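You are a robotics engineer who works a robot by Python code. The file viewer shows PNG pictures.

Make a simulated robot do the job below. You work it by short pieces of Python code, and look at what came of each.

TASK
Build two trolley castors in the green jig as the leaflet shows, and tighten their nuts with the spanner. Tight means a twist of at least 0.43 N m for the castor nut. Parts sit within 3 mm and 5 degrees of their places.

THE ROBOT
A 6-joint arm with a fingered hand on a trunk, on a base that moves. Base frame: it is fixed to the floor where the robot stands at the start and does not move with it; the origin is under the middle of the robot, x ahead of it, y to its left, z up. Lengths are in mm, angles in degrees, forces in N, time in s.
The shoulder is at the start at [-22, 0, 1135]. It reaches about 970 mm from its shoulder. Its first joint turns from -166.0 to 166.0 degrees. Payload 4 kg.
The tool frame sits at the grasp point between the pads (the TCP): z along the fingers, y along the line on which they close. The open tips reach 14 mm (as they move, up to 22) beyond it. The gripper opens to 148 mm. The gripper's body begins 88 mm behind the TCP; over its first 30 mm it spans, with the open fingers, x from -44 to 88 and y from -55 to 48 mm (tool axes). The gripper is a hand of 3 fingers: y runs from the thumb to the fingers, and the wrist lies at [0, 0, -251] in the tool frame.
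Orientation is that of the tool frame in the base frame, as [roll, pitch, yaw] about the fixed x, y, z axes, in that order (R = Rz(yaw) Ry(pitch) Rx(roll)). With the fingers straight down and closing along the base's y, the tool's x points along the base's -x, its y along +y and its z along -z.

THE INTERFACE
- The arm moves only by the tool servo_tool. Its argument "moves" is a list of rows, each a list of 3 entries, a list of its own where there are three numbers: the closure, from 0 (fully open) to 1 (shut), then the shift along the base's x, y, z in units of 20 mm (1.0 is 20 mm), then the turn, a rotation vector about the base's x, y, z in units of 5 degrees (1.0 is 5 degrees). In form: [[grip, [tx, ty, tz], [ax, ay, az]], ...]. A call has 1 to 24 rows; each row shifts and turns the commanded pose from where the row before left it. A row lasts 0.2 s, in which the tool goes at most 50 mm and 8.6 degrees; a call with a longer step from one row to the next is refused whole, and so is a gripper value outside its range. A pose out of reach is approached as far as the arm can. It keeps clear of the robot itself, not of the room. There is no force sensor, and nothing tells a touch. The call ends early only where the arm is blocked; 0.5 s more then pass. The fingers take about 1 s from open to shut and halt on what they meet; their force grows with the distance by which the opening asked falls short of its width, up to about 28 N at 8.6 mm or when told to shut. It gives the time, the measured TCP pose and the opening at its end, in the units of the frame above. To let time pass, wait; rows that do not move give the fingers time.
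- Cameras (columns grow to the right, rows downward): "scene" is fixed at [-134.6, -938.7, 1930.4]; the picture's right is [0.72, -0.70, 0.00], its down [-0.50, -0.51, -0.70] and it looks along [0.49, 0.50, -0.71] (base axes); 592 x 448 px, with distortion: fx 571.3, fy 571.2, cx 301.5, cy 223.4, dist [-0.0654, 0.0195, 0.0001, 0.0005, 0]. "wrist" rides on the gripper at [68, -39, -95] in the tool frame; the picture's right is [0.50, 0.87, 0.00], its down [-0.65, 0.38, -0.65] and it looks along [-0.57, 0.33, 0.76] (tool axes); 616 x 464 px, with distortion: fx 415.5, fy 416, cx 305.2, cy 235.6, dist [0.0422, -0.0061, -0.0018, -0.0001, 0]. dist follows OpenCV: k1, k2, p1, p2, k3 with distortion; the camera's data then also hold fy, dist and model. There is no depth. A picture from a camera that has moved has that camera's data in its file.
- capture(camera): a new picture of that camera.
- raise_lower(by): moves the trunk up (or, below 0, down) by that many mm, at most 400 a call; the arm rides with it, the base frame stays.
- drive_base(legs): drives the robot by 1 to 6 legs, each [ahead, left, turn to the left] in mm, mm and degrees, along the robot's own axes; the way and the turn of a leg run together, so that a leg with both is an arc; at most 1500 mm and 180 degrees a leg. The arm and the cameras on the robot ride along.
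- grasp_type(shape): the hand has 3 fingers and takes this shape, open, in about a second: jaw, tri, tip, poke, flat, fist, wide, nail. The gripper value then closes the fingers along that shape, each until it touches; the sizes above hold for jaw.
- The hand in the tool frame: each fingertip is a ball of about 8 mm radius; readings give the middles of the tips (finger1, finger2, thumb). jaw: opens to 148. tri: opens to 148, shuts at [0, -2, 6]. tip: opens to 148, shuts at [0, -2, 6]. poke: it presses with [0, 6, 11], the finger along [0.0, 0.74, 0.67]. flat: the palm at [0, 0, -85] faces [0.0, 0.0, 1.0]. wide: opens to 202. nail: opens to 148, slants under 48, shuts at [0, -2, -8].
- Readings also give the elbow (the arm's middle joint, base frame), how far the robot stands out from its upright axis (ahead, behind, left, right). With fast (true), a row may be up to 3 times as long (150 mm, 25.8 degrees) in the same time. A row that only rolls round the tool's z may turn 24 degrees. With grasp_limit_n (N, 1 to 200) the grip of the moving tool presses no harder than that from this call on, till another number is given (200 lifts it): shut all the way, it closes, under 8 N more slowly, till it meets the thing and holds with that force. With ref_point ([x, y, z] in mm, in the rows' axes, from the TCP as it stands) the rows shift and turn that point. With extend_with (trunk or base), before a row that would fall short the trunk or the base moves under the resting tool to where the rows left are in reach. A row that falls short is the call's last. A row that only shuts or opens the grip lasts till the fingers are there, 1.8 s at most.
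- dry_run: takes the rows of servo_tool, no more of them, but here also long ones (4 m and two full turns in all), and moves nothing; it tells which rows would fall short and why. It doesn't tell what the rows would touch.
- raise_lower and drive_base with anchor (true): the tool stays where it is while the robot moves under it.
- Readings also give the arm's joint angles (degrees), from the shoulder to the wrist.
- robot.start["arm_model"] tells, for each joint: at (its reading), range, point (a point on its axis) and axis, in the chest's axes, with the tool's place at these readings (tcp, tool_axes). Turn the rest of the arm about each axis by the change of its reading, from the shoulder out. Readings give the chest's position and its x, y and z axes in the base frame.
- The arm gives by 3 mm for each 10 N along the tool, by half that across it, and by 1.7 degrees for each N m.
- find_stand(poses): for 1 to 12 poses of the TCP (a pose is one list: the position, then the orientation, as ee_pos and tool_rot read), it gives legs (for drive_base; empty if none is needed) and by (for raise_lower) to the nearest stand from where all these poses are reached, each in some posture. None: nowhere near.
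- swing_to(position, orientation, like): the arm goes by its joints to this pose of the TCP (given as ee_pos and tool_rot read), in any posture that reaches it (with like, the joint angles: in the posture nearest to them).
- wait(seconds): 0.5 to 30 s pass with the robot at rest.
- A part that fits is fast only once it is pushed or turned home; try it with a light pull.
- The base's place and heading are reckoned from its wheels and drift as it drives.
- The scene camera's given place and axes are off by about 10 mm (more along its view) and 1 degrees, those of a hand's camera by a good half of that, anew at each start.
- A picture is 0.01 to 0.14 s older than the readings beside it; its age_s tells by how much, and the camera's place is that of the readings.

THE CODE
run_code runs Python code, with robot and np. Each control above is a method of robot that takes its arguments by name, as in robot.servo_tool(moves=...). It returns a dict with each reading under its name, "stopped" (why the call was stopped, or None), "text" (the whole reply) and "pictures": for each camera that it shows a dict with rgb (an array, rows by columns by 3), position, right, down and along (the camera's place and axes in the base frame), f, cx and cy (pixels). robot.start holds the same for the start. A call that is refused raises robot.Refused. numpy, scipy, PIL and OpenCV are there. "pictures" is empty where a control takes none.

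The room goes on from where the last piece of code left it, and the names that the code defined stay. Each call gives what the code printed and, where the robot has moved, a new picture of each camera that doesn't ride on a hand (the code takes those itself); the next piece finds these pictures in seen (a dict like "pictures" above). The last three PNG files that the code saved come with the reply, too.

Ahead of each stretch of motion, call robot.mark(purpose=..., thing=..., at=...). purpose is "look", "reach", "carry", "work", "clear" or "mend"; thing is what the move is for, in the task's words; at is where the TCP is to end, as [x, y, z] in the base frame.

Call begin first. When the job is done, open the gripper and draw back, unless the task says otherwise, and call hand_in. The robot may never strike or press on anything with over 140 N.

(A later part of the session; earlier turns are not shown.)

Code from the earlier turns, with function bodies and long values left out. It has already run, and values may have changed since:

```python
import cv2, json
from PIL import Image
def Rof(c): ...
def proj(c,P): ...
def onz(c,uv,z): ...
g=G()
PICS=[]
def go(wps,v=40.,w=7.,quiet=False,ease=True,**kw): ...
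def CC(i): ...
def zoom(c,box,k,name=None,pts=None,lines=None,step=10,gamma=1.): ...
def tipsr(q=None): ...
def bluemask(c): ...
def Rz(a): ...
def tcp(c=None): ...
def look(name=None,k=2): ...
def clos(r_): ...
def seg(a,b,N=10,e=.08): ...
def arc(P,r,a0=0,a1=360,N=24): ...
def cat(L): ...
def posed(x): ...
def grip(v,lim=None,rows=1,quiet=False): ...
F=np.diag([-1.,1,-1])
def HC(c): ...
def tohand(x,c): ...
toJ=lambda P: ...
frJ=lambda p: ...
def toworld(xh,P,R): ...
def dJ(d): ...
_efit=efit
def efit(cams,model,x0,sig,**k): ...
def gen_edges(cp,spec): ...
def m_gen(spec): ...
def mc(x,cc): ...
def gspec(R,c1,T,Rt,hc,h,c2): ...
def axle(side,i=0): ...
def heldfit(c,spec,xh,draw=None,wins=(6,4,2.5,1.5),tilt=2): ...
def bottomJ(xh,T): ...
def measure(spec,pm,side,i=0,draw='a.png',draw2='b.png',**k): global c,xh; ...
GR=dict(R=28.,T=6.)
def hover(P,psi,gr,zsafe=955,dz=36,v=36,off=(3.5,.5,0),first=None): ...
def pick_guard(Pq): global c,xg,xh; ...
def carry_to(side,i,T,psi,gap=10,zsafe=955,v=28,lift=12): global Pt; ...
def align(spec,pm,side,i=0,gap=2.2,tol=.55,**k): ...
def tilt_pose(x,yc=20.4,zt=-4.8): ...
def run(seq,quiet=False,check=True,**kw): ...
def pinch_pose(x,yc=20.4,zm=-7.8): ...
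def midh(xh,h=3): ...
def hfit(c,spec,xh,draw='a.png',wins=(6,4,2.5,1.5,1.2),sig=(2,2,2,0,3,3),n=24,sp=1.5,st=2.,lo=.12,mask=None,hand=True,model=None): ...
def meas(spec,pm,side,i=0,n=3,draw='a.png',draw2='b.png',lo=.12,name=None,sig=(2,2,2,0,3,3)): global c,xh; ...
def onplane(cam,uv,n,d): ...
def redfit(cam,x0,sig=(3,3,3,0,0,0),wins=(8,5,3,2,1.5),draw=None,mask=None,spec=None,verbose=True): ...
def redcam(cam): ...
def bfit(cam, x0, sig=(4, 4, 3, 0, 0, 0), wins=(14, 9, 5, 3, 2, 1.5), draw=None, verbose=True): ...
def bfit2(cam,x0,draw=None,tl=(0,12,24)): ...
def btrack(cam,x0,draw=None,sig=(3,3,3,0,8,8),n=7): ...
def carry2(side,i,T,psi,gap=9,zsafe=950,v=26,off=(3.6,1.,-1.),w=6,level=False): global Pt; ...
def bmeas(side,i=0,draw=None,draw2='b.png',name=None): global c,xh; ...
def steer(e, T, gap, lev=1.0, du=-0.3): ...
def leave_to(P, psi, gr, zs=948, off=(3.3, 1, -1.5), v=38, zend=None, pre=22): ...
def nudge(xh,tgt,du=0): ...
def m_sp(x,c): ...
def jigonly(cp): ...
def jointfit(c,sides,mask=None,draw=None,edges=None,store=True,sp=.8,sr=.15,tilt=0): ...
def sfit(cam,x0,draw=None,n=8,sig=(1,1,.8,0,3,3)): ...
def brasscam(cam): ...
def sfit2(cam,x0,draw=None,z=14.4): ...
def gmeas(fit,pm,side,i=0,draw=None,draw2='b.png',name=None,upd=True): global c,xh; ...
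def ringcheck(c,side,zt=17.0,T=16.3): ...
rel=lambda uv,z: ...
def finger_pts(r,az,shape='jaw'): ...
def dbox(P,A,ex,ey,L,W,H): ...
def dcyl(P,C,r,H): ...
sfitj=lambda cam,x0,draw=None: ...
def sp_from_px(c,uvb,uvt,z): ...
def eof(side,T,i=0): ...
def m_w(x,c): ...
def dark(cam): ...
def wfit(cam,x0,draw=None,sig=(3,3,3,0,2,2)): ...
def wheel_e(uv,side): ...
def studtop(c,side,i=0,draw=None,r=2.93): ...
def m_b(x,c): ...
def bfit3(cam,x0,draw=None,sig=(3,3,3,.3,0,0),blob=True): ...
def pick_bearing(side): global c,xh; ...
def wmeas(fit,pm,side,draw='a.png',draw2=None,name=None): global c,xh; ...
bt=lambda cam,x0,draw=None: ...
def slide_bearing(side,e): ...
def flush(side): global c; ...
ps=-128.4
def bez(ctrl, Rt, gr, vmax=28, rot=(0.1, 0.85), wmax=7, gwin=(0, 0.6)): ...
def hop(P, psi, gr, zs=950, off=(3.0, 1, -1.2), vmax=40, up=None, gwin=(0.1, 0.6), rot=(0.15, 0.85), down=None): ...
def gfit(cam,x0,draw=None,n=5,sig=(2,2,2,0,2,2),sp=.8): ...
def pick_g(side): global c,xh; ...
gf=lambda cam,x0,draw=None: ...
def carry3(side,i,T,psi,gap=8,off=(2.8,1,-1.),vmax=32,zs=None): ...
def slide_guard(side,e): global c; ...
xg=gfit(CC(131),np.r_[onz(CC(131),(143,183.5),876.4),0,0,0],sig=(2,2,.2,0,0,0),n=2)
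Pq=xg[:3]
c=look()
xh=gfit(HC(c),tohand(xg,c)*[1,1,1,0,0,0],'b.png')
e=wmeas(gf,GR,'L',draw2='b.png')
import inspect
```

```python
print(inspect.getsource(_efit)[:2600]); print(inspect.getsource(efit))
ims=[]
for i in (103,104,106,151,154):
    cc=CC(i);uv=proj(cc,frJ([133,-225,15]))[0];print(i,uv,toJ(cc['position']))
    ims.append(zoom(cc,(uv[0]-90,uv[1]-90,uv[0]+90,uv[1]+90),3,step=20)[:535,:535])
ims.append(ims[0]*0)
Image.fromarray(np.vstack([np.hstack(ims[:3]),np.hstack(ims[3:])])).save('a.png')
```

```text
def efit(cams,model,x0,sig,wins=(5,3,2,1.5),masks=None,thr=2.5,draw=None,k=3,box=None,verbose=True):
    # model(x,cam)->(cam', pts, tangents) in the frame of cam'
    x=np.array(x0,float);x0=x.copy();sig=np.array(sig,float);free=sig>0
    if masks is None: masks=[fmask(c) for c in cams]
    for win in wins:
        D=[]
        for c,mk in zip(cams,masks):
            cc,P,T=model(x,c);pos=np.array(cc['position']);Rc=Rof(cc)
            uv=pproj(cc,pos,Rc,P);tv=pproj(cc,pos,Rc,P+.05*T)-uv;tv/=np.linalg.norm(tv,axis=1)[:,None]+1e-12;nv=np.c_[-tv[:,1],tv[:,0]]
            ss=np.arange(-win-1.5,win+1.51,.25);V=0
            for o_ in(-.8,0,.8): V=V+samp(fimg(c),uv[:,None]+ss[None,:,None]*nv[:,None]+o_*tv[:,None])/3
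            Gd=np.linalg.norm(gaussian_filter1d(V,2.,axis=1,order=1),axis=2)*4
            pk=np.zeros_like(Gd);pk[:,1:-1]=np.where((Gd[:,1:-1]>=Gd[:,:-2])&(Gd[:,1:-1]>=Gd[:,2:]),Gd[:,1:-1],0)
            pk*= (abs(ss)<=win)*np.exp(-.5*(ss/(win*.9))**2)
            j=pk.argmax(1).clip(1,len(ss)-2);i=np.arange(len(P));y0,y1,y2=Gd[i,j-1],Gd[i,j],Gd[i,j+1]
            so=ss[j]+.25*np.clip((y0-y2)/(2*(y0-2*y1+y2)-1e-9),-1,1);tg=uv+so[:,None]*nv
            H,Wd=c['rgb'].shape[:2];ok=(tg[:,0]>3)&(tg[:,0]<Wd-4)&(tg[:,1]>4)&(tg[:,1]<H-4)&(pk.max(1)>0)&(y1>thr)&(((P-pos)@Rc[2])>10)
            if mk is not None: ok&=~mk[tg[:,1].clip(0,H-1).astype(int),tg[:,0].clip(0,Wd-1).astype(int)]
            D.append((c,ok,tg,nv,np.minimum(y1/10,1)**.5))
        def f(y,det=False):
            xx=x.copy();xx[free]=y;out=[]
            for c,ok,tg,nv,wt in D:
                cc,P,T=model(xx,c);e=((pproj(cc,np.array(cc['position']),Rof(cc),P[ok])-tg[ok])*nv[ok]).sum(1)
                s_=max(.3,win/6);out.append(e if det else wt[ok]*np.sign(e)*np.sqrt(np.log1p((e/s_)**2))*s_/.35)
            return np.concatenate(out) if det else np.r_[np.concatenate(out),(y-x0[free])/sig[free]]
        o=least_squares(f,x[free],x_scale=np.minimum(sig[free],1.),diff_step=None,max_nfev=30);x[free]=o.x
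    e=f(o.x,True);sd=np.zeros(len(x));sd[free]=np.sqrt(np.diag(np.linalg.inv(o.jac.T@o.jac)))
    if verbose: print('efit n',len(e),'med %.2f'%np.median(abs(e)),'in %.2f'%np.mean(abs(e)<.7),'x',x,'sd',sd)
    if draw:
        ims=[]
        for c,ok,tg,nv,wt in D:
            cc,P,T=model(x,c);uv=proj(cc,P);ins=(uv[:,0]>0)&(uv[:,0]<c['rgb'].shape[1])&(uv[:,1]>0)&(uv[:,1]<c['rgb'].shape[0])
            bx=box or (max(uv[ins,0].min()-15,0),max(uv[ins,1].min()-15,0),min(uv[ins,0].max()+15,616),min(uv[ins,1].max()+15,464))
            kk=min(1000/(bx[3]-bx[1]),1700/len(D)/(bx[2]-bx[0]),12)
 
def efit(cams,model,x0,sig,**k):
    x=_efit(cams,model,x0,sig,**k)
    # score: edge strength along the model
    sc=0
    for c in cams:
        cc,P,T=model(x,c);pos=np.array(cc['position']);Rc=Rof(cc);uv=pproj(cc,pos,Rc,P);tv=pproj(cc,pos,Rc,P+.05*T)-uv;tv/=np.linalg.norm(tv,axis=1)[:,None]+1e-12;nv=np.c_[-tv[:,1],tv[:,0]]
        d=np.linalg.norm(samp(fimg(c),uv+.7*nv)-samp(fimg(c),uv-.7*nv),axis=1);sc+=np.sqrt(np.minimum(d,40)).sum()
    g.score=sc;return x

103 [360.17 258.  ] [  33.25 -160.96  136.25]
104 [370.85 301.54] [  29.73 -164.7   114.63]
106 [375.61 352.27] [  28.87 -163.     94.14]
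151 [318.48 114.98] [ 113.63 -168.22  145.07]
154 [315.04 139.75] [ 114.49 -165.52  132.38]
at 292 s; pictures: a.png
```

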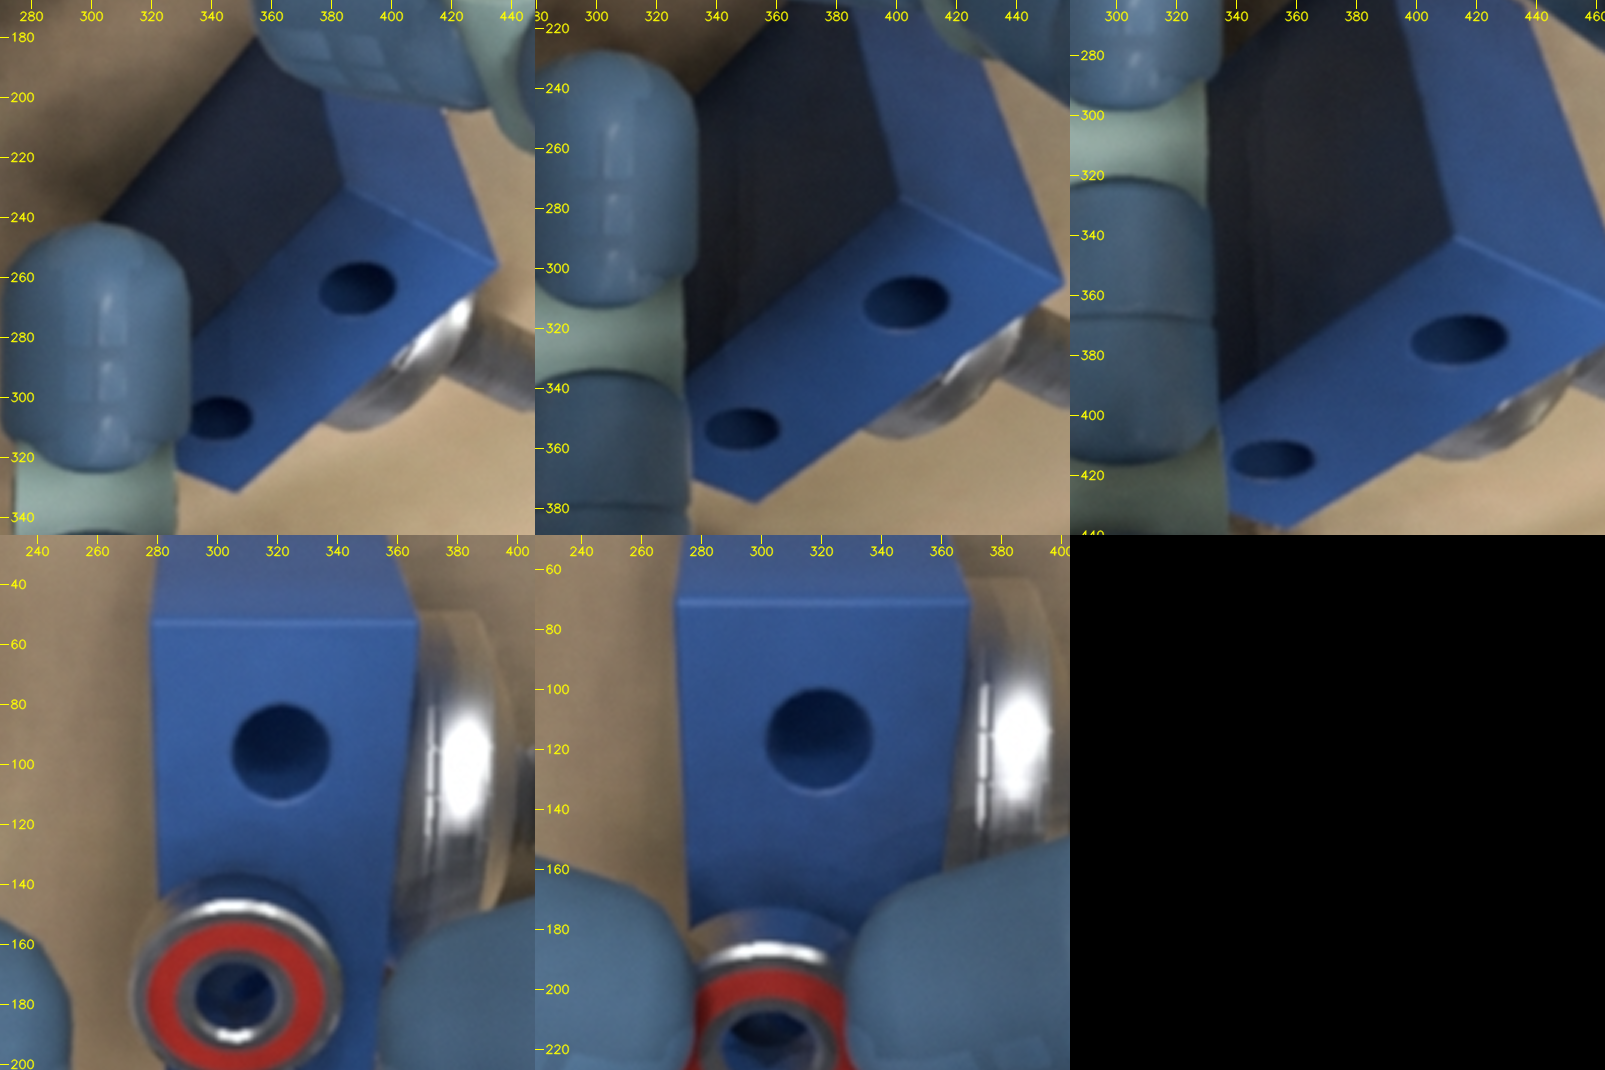

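```python
BD=dict(a=12.,b=12.,l=26.,r=4.4,H=43.)
def block_edges(cp,d=None,bottom=False,vert=True):
    d=d or BD;a,b,l,H=d['a'],d['b'],d['l'],d['H'];Lz=[arc([0,s*14,0],d['r'],N=16) for s in(1,-1)]
    C=np.array([[-a,-l,0],[b,-l,0],[b,l,0],[-a,l,0.]]);vis=[cp[1]<-l,cp[0]>b,cp[1]>l,cp[0]<-a]
    for i in range(4):
        Lz.append(seg(C[i],C[(i+1)%4],8 if i%2==0 else 16))
        if bottom and vis[i]: Lz.append(seg(C[i]-[0,0,H],C[(i+1)%4]-[0,0,H],8 if i%2==0 else 16))
        if vert and (vis[i] or vis[i-1]): Lz.append(seg(C[i],C[i]-[0,0,H],10))
    return cat(Lz)
def mkblock(cp0,**k):
    def m(x,c):
        P,R=posed(x);p,T=block_edges(cp0,**k);return c,P+p@R.T,T@R.T
    return m
def fm2(c,grow=3):
    # fingers only: greyer blue than the block
    im=c['rgb'].astype(float);b=bluemask(c);sat=(im[...,2]-im[...,1])/(im[...,2]+1)
    m=((b>.075)&(sat<.3)&(im[...,2]>45)).astype(np.uint8);m=cv2.morphologyEx(m,cv2.MORPH_OPEN,np.ones((7,7),np.uint8))
    return cv2.dilate(m,np.ones((2*grow+1,2*grow+1),np.uint8))>0
xb0=np.r_[frJ([132.9,-225.2,899.2-868.67]),13-21.41,0,0]
for i in (103,104,106,151,154):
    cc=CC(i);P,R=posed(xb0);cp0=R.T@(cc['position']-P)
    def m(x,c):
        P,R=posed(x[:6]);p,T=block_edges(cp0,dict(a=x[6],b=x[7],l=x[8],r=x[9],H=43));return c,P+p@R.T,T@R.T
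    x=efit([cc],m,np.r_[xb0,12,12,26,4.4],[3,3,2,2,.2,.2,1,1,1,.3],wins=(10,6,4,2.5,1.5),masks=[fm2(cc)],draw='ab'[i>110]+'.png');print(toJ(x[:3]))
```

```text
efit n 65 med 0.12 in 0.88 x [ 537.07 -498.13  899.4    -8.45    0.14    0.02   11.61   11.63   25.65
    4.45] sd [0.3  0.38 0.44 0.18 0.14 0.18 0.17 0.09 0.11 0.04]
[ 132.67 -225.06   30.73]
efit n 82 med 0.12 in 0.89 x [ 536.39 -498.03  898.27   -8.52    0.06    0.11   11.59   11.63   25.7
    4.4 ] sd [0.26 0.32 0.31 0.15 0.1  0.17 0.09 0.1  0.1  0.04]
[ 132.   -225.22   29.6 ]
efit n 84 med 0.19 in 0.95 x [ 537.01 -498.54  898.82   -8.66   -0.16    0.16   11.82   11.74   25.9
    4.41] sd [0.29 0.36 0.25 0.18 0.09 0.14 0.1  0.11 0.11 0.04]
[ 132.76 -225.46   30.15]
efit n 75 med 0.14 in 0.95 x [ 536.97 -499.87  898.41   -8.88   -0.18    0.11   12.     11.78   25.88
    4.57] sd [0.05 0.22 0.45 0.11 0.17 0.12 0.08 0.07 0.09 0.03]
[ 133.21 -226.72   29.73]
efit n 74 med 0.09 in 0.89 x [ 537.77 -497.98  898.32   -8.65    0.17   -0.06   12.1    12.01   25.39
    4.61] sd [0.05 0.2  0.37 0.12 0.14 0.08 0.07 0.07 0.07 0.03]
[ 133.27 -224.66   29.64]
at 292 s; pictures: a.png, b.png
```

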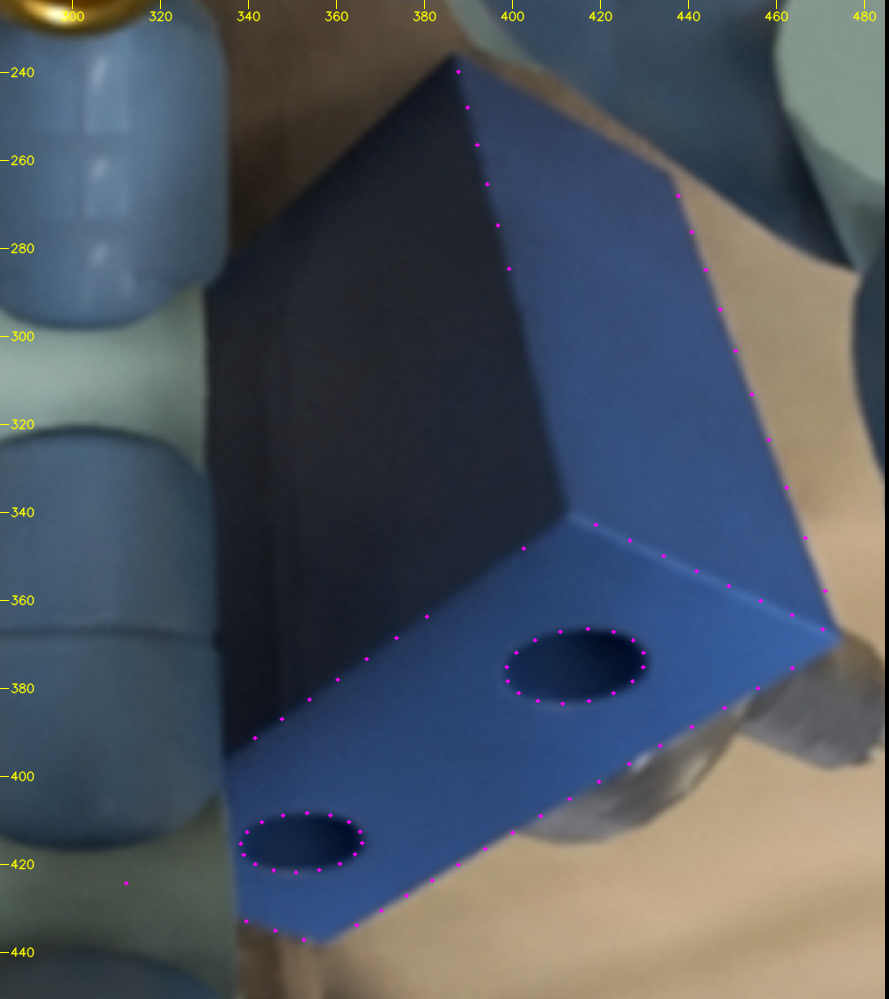

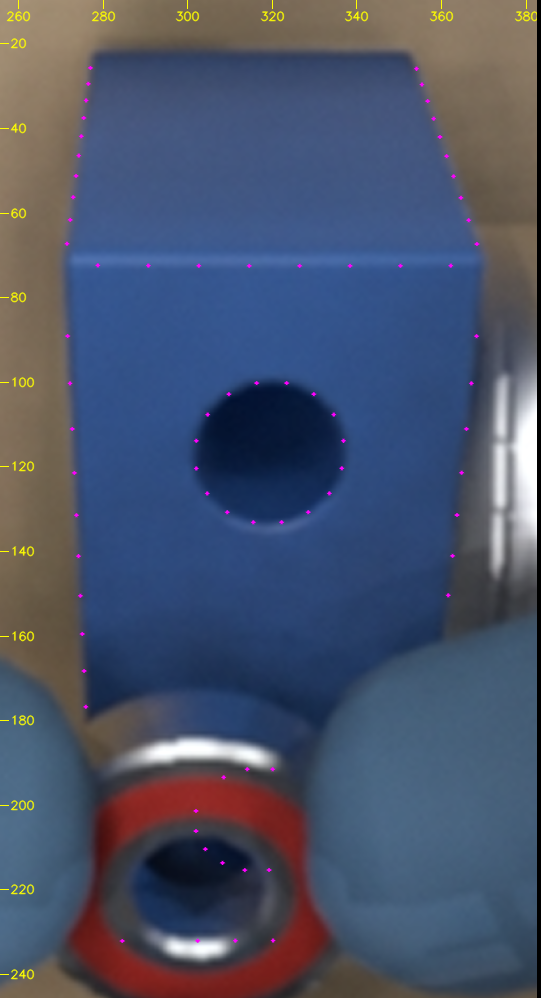

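```python
BD=dict(a=11.9,b=11.9,l=25.9,r=4.5,H=43.)
xbR=np.r_[537.0,-498.4,899.0,-8.6,0,0]
def flange(x,rf,t,zc=-21.5):
    P,R=posed(x);a=np.radians(np.arange(0,361,10));return [P+np.c_[np.full(len(a),xx),rf*np.cos(a),zc+rf*np.sin(a)]@R.T for xx in (12,12+t)]
ims=[]
for i in (103,145,148,151):
    cc=CC(i);uv=proj(cc,posed(xbR)[0]+[15,0,-20])[0];print(i,uv,toJ(cc['position']))
    ims.append(zoom(cc,(uv[0]-110,uv[1]-90,uv[0]+110,uv[1]+90),3.5,step=20,lines=[proj(cc,L) for L in flange(xbR,16,8)])[:625,:765])
Image.fromarray(np.vstack([np.hstack(ims[:2]),np.hstack(ims[2:])])).save('a.png')
print([ (i,proj(CC(i),frJ([134,464,15]))[0].round()) for i in range(len(PICS)) if PICS[i].get('id') is not None and abs(proj(CC(i),frJ([134,464,15]))[0]-[308,232]).max()<290 and ((frJ([134,464,15])-CC(i)['position'])@Rof(CC(i))[2])>20])
```

```text
103 [388.99 260.64] [  33.25 -160.96  136.25]
145 [ 300.38 -162.29] [ 146.94 -223.05  106.68]
148 [ 298.85 -160.35] [ 147.12 -222.66  103.99]
151 [361.32 103.17] [ 113.63 -168.22  145.07]
[(0, array([578., 433.])), (1, array([579., 434.])), (2, array([578., 433.])), (3, array([578., 433.])), (86, array([343., 204.]))]
at 292 s; pictures: a.png
```

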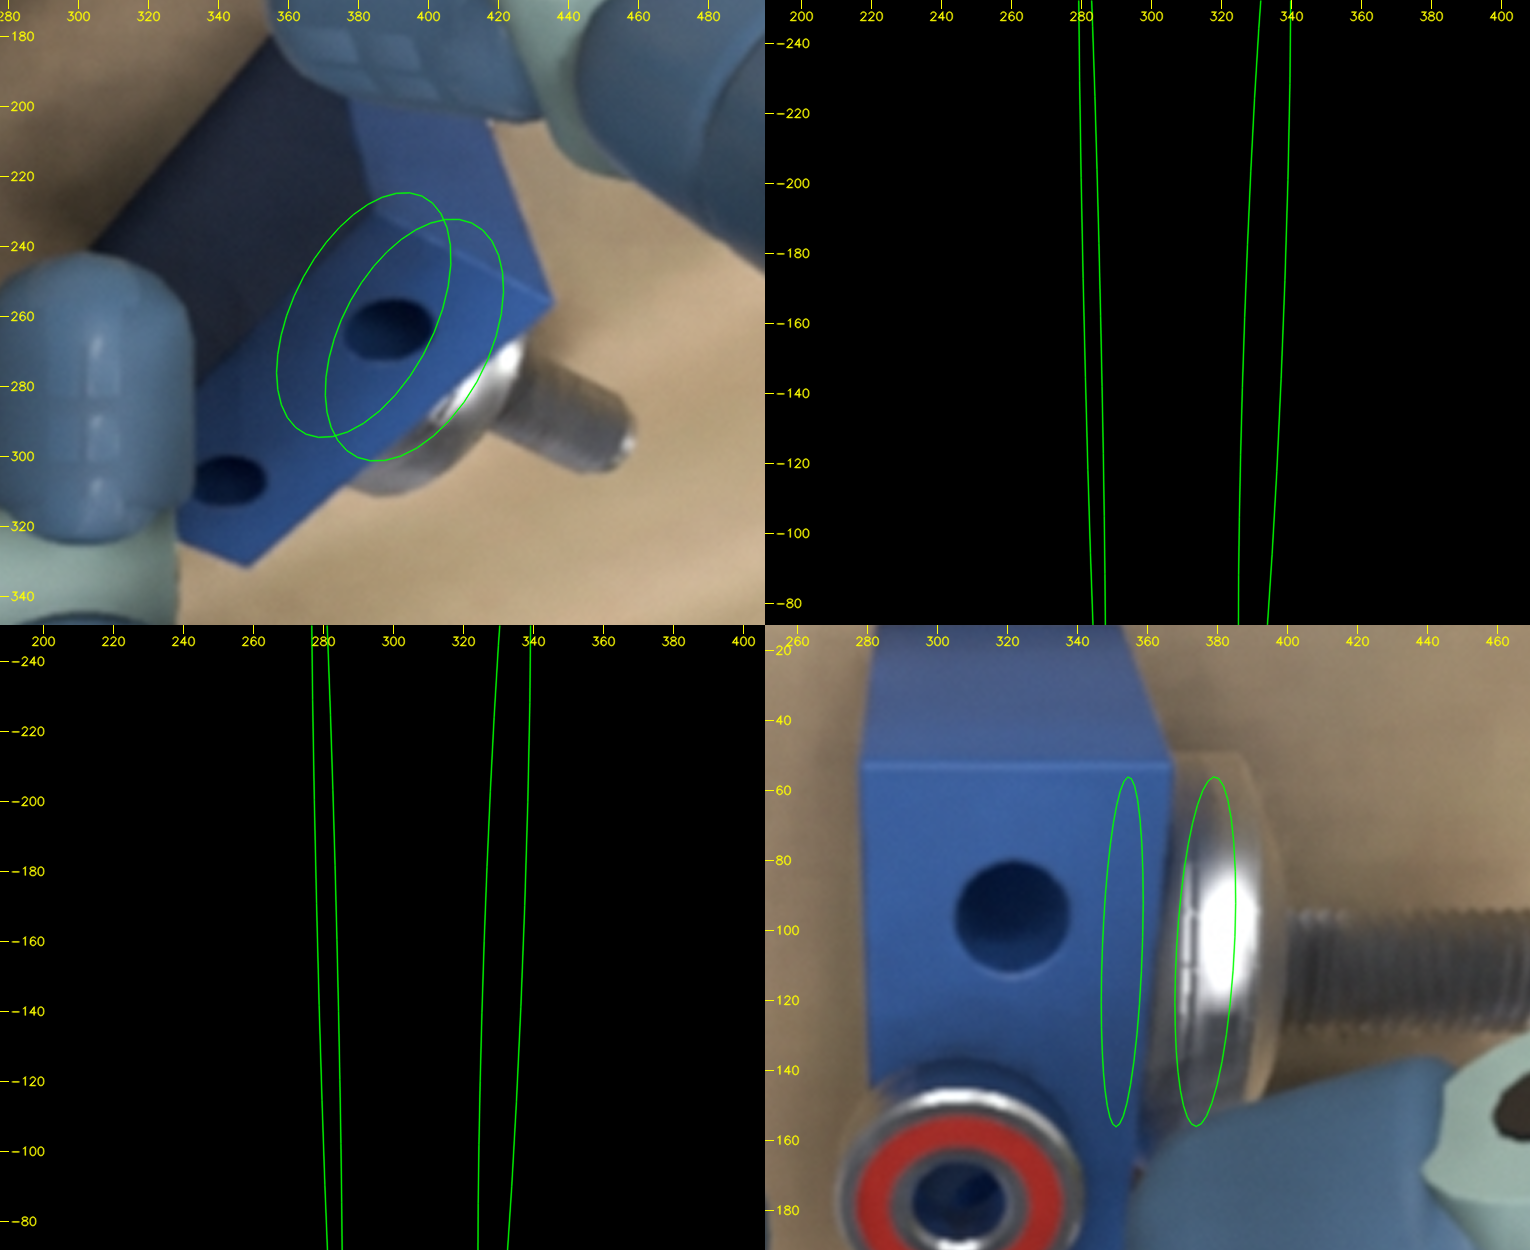

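```python
ims=[]
for i in (103,104,151):
    cc=CC(i);xx=efit([cc],mkblock(posed(xbR)[1].T@(cc['position']-xbR[:3])),xbR,[3,3,2,2,.2,.2],wins=(10,6,4,2.5,1.5),masks=[fm2(cc)]);uv=proj(cc,posed(xx)[0]+[15,0,-20])[0]
    ims.append(zoom(cc,(uv[0]-110,uv[1]-90,uv[0]+110,uv[1]+90),3.5,step=20,lines=[proj(cc,L) for L in flange(xx,19,10)])[:625,:765])
cc=CC(86);ims.append(zoom(cc,(233,114,453,294),3.5,step=20)[:625,:765])
Image.fromarray(np.vstack([np.hstack(ims[:2]),np.hstack(ims[2:])])).save('a.png')
```

```text
efit n 64 med 0.16 in 0.86 x [ 537.79 -499.13  898.23   -8.75   -0.03    0.13] sd [0.17 0.18 0.22 0.17 0.13 0.17]
efit n 82 med 0.20 in 0.90 x [ 537.2  -498.98  897.34   -8.89   -0.08    0.34] sd [0.14 0.15 0.16 0.12 0.1  0.15]
efit n 76 med 0.16 in 0.89 x [ 536.87 -499.9   898.33   -8.89   -0.17    0.13] sd [0.03 0.06 0.13 0.1  0.12 0.11]
at 292 s; pictures: a.png
```

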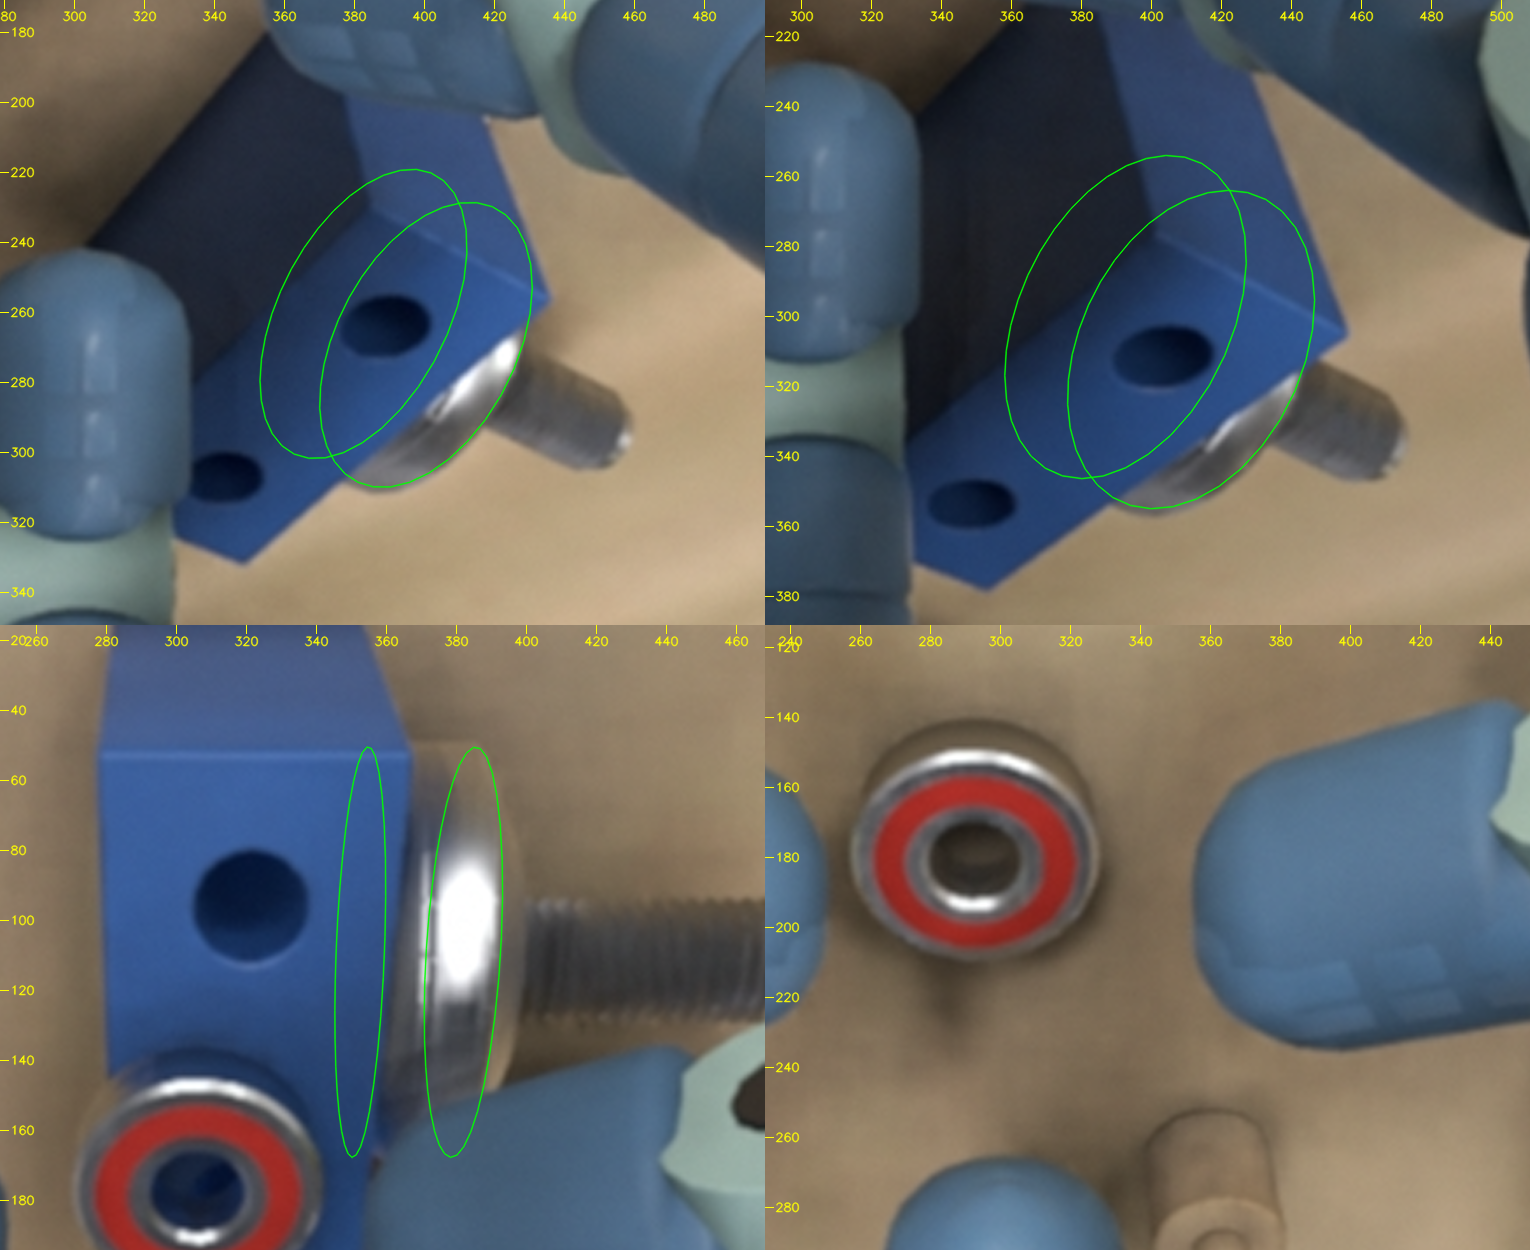

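```python
xbR=np.r_[537.1,-499.,899.0,-8.8,0,0]
HB=np.array([0,-7.8,-1.8])
def block_tcp(xb): return xb[:3]-Rz(xb[3]-90)@HB, xb[3]-90
def blkfit(cam,x0,draw=None,sig=(3,3,3,3,2,2),wins=(10,6,4,2.5,1.5),bottom=False,verbose=True):
    P,R=posed(x0);cp0=R.T@(cam['position']-P)
    return efit([cam],mkblock(cp0,bottom=bottom),x0,sig,wins=wins,masks=[fm2(cam)],draw=draw,verbose=verbose)
Pg,ps=block_tcp(xbR);print(Pg,ps)
robot.mark(purpose='reach',thing='blue block (right castor)',at=[float(v) for v in Pg])
seq=hop(Pg+[0,0,24],ps,clos(37),zs=960,up=24)
for p,R_,gr in seq: print(toJ(p+g.off).round(0),end=' ')
q=run(seq,grasp_limit_n=12)
c=look('w.png');xh=blkfit(HC(c),tohand(xbR,c),'a.png');print(toworld(xh,*tcp()))
```

```text
[ 544.81 -500.19  900.8 ] -98.8
[ -1. 150.  66.] [ -1. 150.  82.] [  7. 130.  90.] [18. 99. 93.] [31. 65. 94.] [45. 30. 95.] [58. -5. 95.] [ 71. -40.  95.] [ 84. -75.  95.] [  98. -110.   94.] [ 111. -145.   93.] [ 123. -179.   91.] [ 134. -207.   88.] [ 141. -224.   78.] [ 141. -224.   63.] [ 141. -224.   56.] t 295.8 pos [542.0, -498.2, 923.1] psi -99.3 err [ 0.19  2.99 -2.9 ] [-0.02 -0.1  -0.5 ] w 58.1 stop None q [31.8, 31.9, 0.0, 100.5, 5.5, 41.7, -47.7]
pic 178 tcp [ 543.41 -498.3   922.29] off [ 1.6   2.89 -3.71] rot [ 0.03 -0.05 -0.46] tips [37.85 36.33 36.51] [6.3 5.5 4.7]
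efit n 102 med 0.17 in 0.98 x [  0.43  -7.19 -24.43  90.68  -0.08  -0.26] sd [0.06 0.04 0.12 0.07 0.13 0.12]
[ 536.26 -497.56  897.86   -8.58   -0.22    0.08]
at 296 s; pictures: scene, w.png, a.png
```

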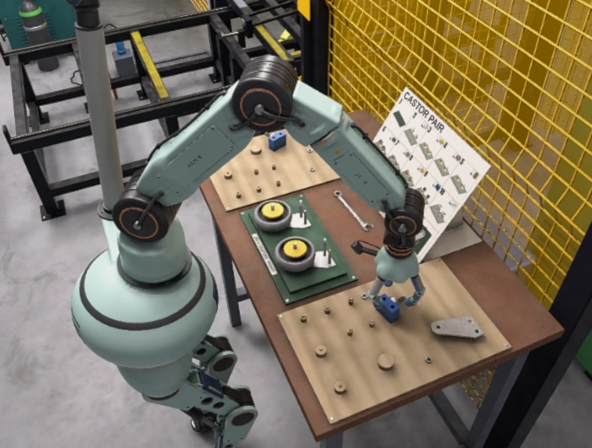

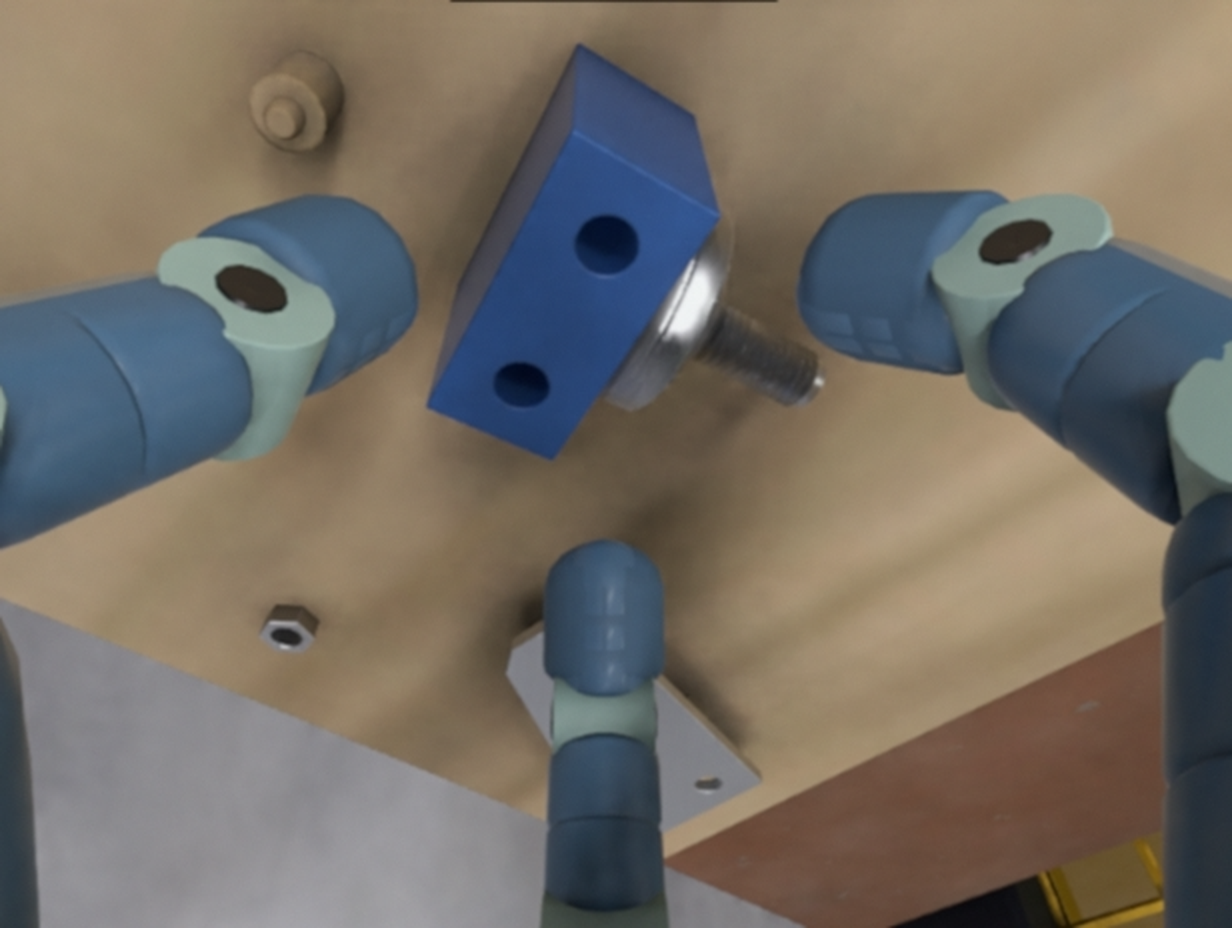

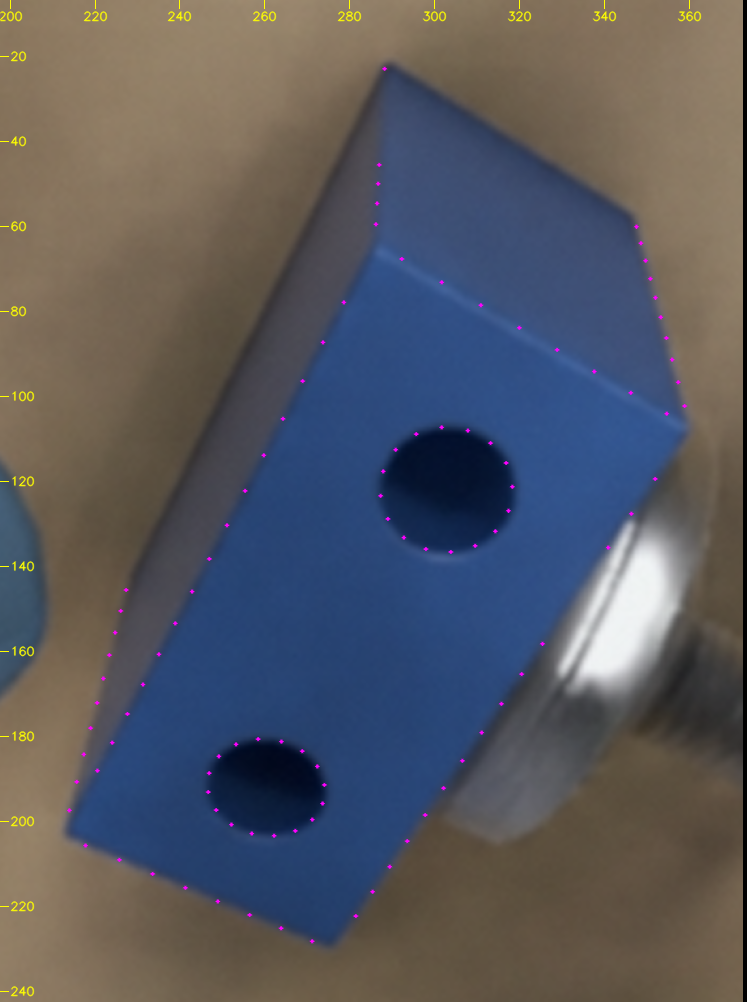

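```python
cam=HC(c);P,R=posed(xh);cp0=R.T@(cam['position']-P)
def m(x,c_):
    P,R=posed(x[:6]);p,T=block_edges(cp0,dict(a=x[6],b=x[7],l=x[8],r=x[9],H=x[10]),bottom=True);return c_,P+p@R.T,T@R.T
x=efit([cam],m,np.r_[xh,12,12,26,4.5,43],[3,3,2,2,.3,.3,1,1,1,.3,2],wins=(4,2.5,1.5),masks=[fm2(cam)])
def toward(xh,tgt,yaw,k=.7,kz=1.):
    d=(xh[:3]-tgt)*[k,k,kz];return g.P+(g.R@F)@d, Rz((xh[3]-yaw)*.8)@g.R
Pn,Rn=toward(xh,HB,90)
go([(Pn+[0,0,12],Rn,g.grip),(Pn,Rn,g.grip)],v=8)
c=look('w.png');xh=blkfit(HC(c),np.r_[HB,90,0,0],'a.png',bottom=True)
```

```text
efit n 126 med 0.12 in 0.98 x [  0.52  -7.06 -24.64  90.6    0.16  -0.4   12.09  11.82  25.9    4.53
  43.27] sd [0.18 0.09 0.35 0.06 0.09 0.13 0.06 0.06 0.08 0.03 0.55]
t 297.1 pos [542.0, -500.6, 900.9] psi -98.8 err [-0.18  0.95 -2.47] [ 0.    0.   -0.54] w 58.1 stop None q [31.8, 34.2, 0.0, 100.6, 5.8, 39.3, -48.5]
pic 179 tcp [ 543.47 -501.13  901.62] off [ 1.28  0.43 -1.75] rot [-0.   -0.05 -0.55] tips [37.85 36.33 36.51] [6.3 5.5 4.7]
efit n 132 med 0.13 in 0.95 x [-1.03 -6.94 -3.05 90.   -0.09 -0.33] sd [0.04 0.03 0.07 0.05 0.05 0.05]
at 297 s; pictures: scene, w.png, a.png
```

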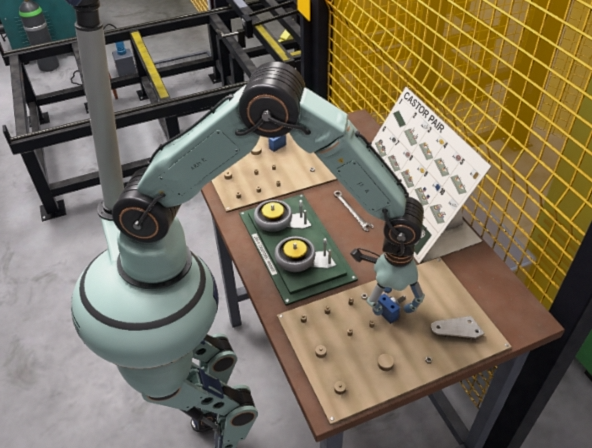

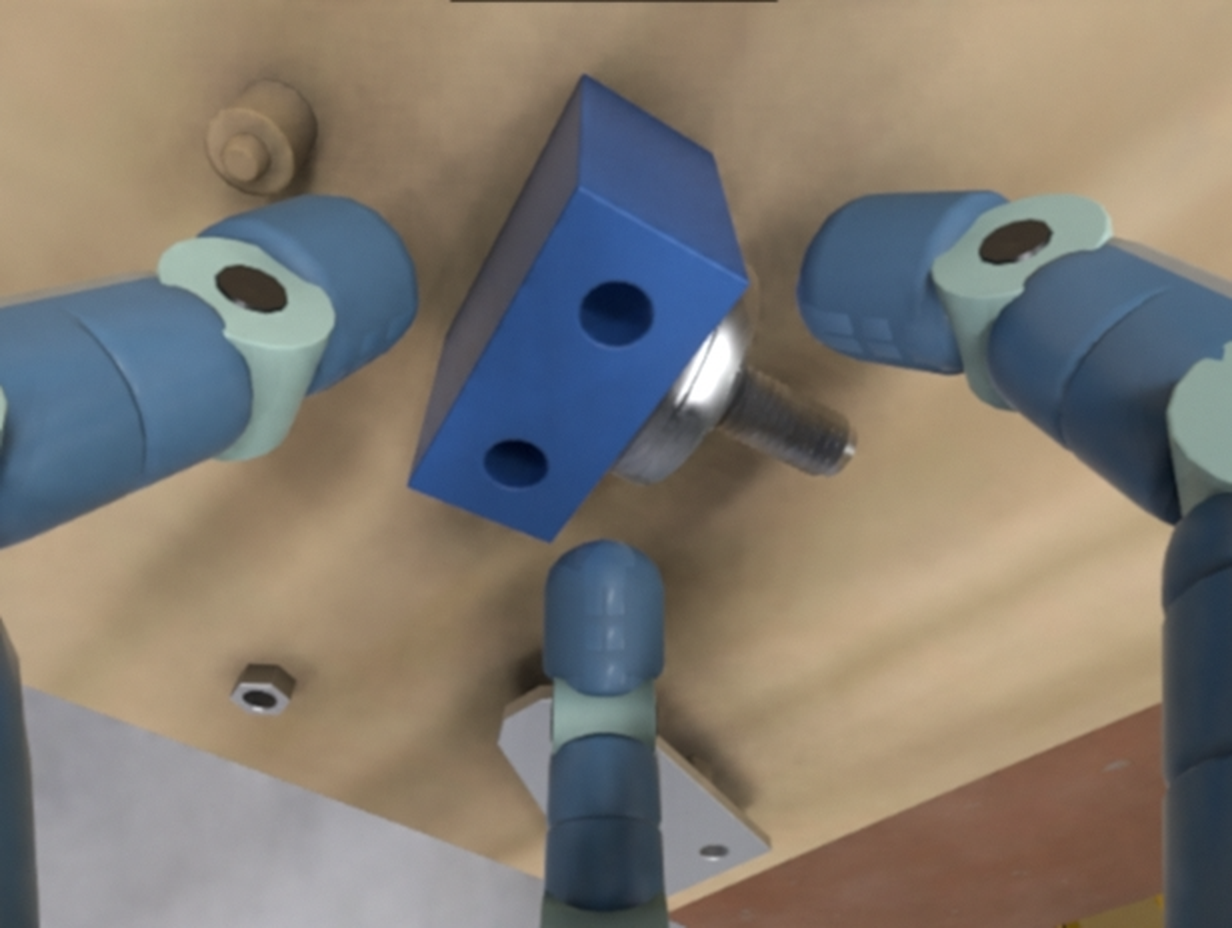

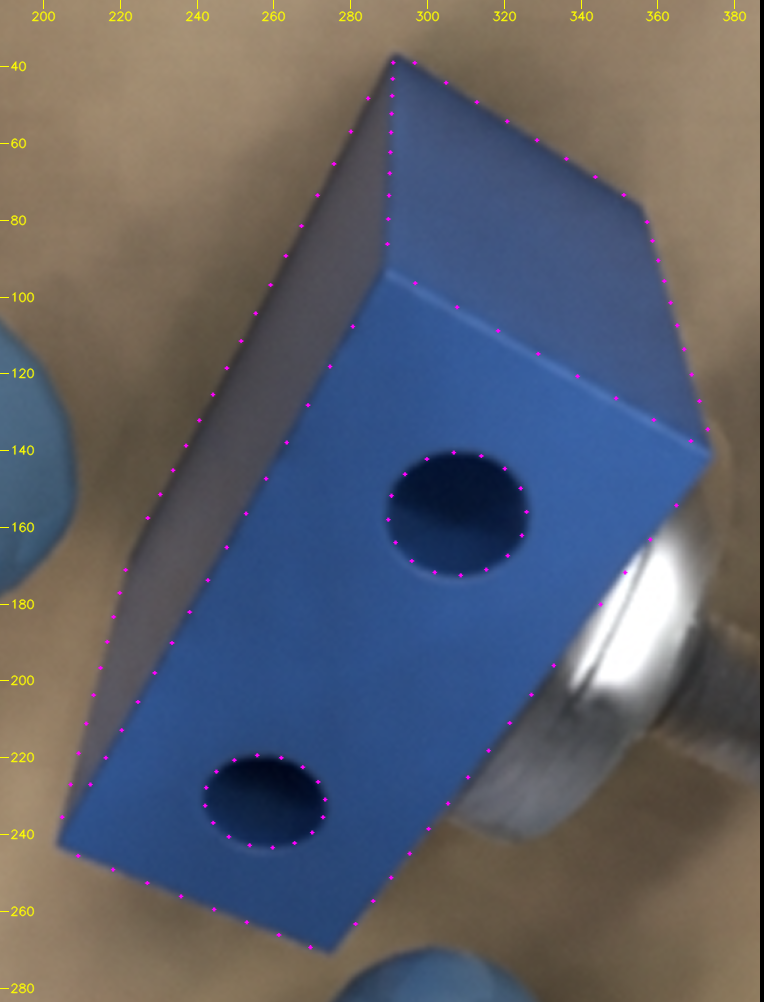

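```python
Pn,Rn=toward(xh,HB,90,k=.65)
run([(Pn,Rn,g.grip),(Pn,Rn,clos(33))])
c=look();xh=blkfit(HC(c),np.r_[HB,90,0,0],bottom=True)
assert abs(xh[0])<1.3 and -2.8<xh[2]<-.5
grip(clos(22.5),12)
c=look('w.png');xh=blkfit(HC(c),xh,'a.png',bottom=True);print(g.last['fingertips'])
```

```text
t 298.0 pos [542.9, -499.0, 899.2] psi -98.8 err [ 0.07  1.98 -2.92] [ 0.    0.   -0.54] w 49.7 stop None q [31.6, 34.3, 0.0, 100.7, 5.8, 39.1, -48.4]
pic 180 tcp [ 544.44 -498.36  898.19] off [ 1.61  2.62 -3.93] rot [ 0.03 -0.06 -0.52] tips [32.79 32.15 32.4 ] [6.  6.1 6.7]
efit n 127 med 0.16 in 0.93 x [ 0.02 -7.51 -1.   89.97 -0.12 -0.35] sd [0.04 0.03 0.07 0.05 0.05 0.05]
t 299.5 pos [543.3, -499.1, 899.7] psi -98.8 err [ 0.47  1.88 -2.42] [-0.11 -0.08 -0.54] w 36.2 stop None q [31.7, 34.3, 0.0, 100.7, 5.9, 39.0, -48.5]
pic 181 tcp [ 544.71 -498.51  898.79] off [ 1.88  2.46 -3.34] rot [-0.   -0.17 -0.52] tips [24.1  22.52 24.3 ] [5.1 5.6 5. ]
efit n 106 med 0.14 in 0.97 x [-0.07 -6.81 -1.28 90.   -1.53 -0.36] sd [0.04 0.03 0.07 0.06 0.06 0.05]
[[20.9, 12.0, 5.1], [-19.3, 11.6, 5.6], [0.2, -24.3, 5.0]]
at 300 s; pictures: scene, w.png, a.png
```

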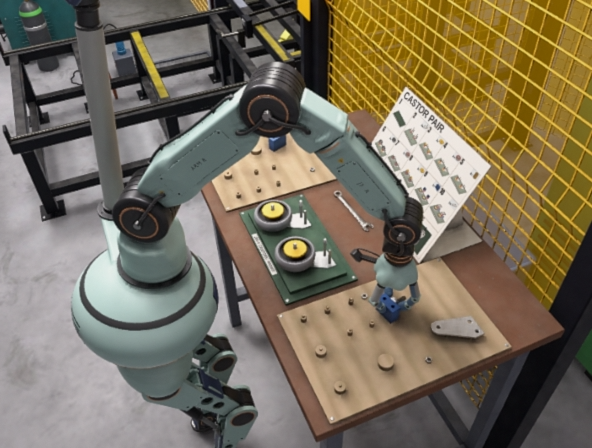

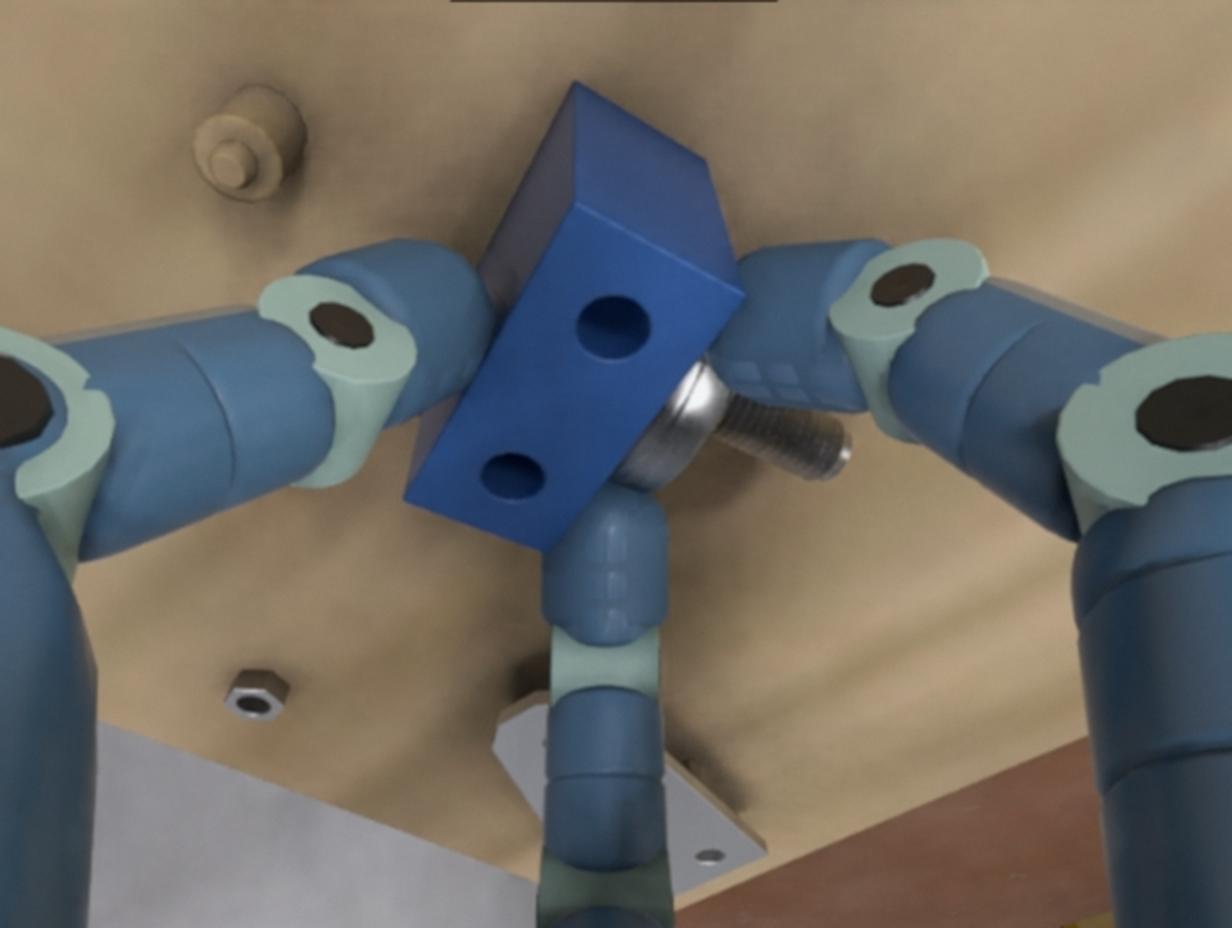

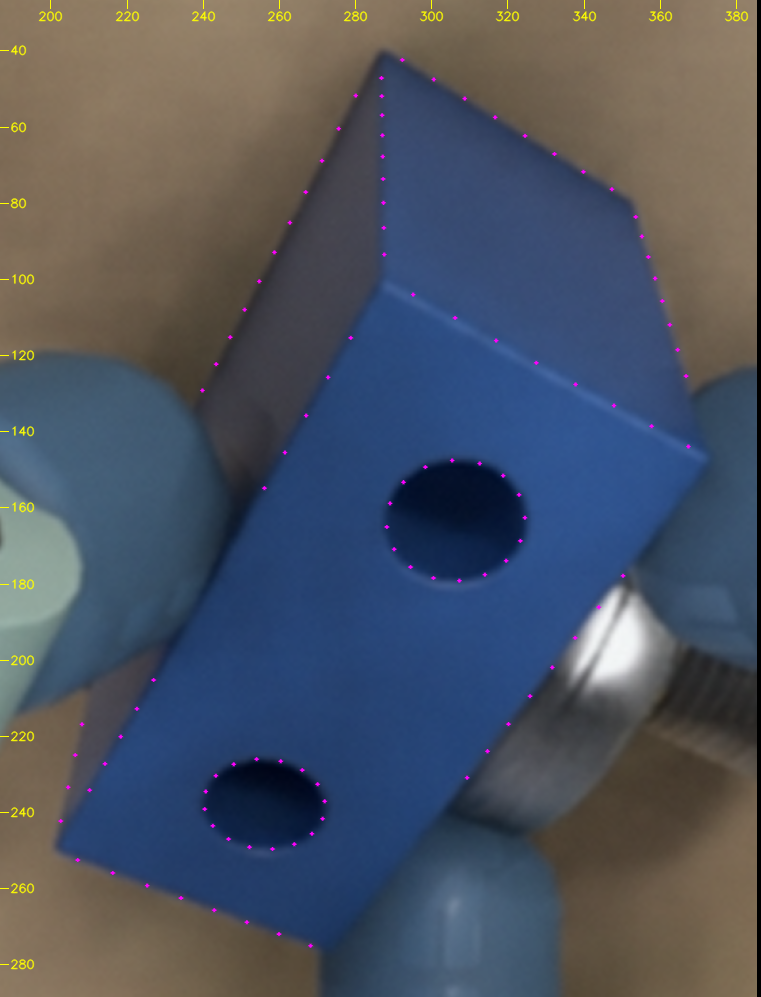

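```python
robot.mark(purpose='carry',thing='blue block (right castor)',at=[float(v) for v in frJ([80,-30,112])])
go([(g.P+[0,0,14],g.R,g.grip)],v=6)
c=look('w.png');xh=blkfit(HC(c),xh,'a.png',bottom=True,sig=(3,3,3,3,5,5));print(toworld(xh,*tcp()))
```

```text
t 300.8 pos [543.5, -499.3, 914.6] psi -98.8 err [ 0.67  1.68 -1.52] [ 0.    0.   -0.54] w 29.9 stop None q [31.7, 32.8, 0.0, 100.5, 5.6, 40.8, -48.2]
pic 182 tcp [ 544.75 -499.21  913.74] off [ 1.91  1.77 -2.38] rot [ 0.03  0.03 -0.63] tips [13.79 12.81 23.83] [2.3 3.5 5.3]
efit n 105 med 0.13 in 0.89 x [  0.24  -5.38  -6.76  90.05 -15.91  -0.02] sd [0.06 0.03 0.08 0.06 0.06 0.08]
[ 539.39 -498.61  906.99   -8.83    2.47   15.75]
at 301 s; pictures: scene, w.png, a.png
```

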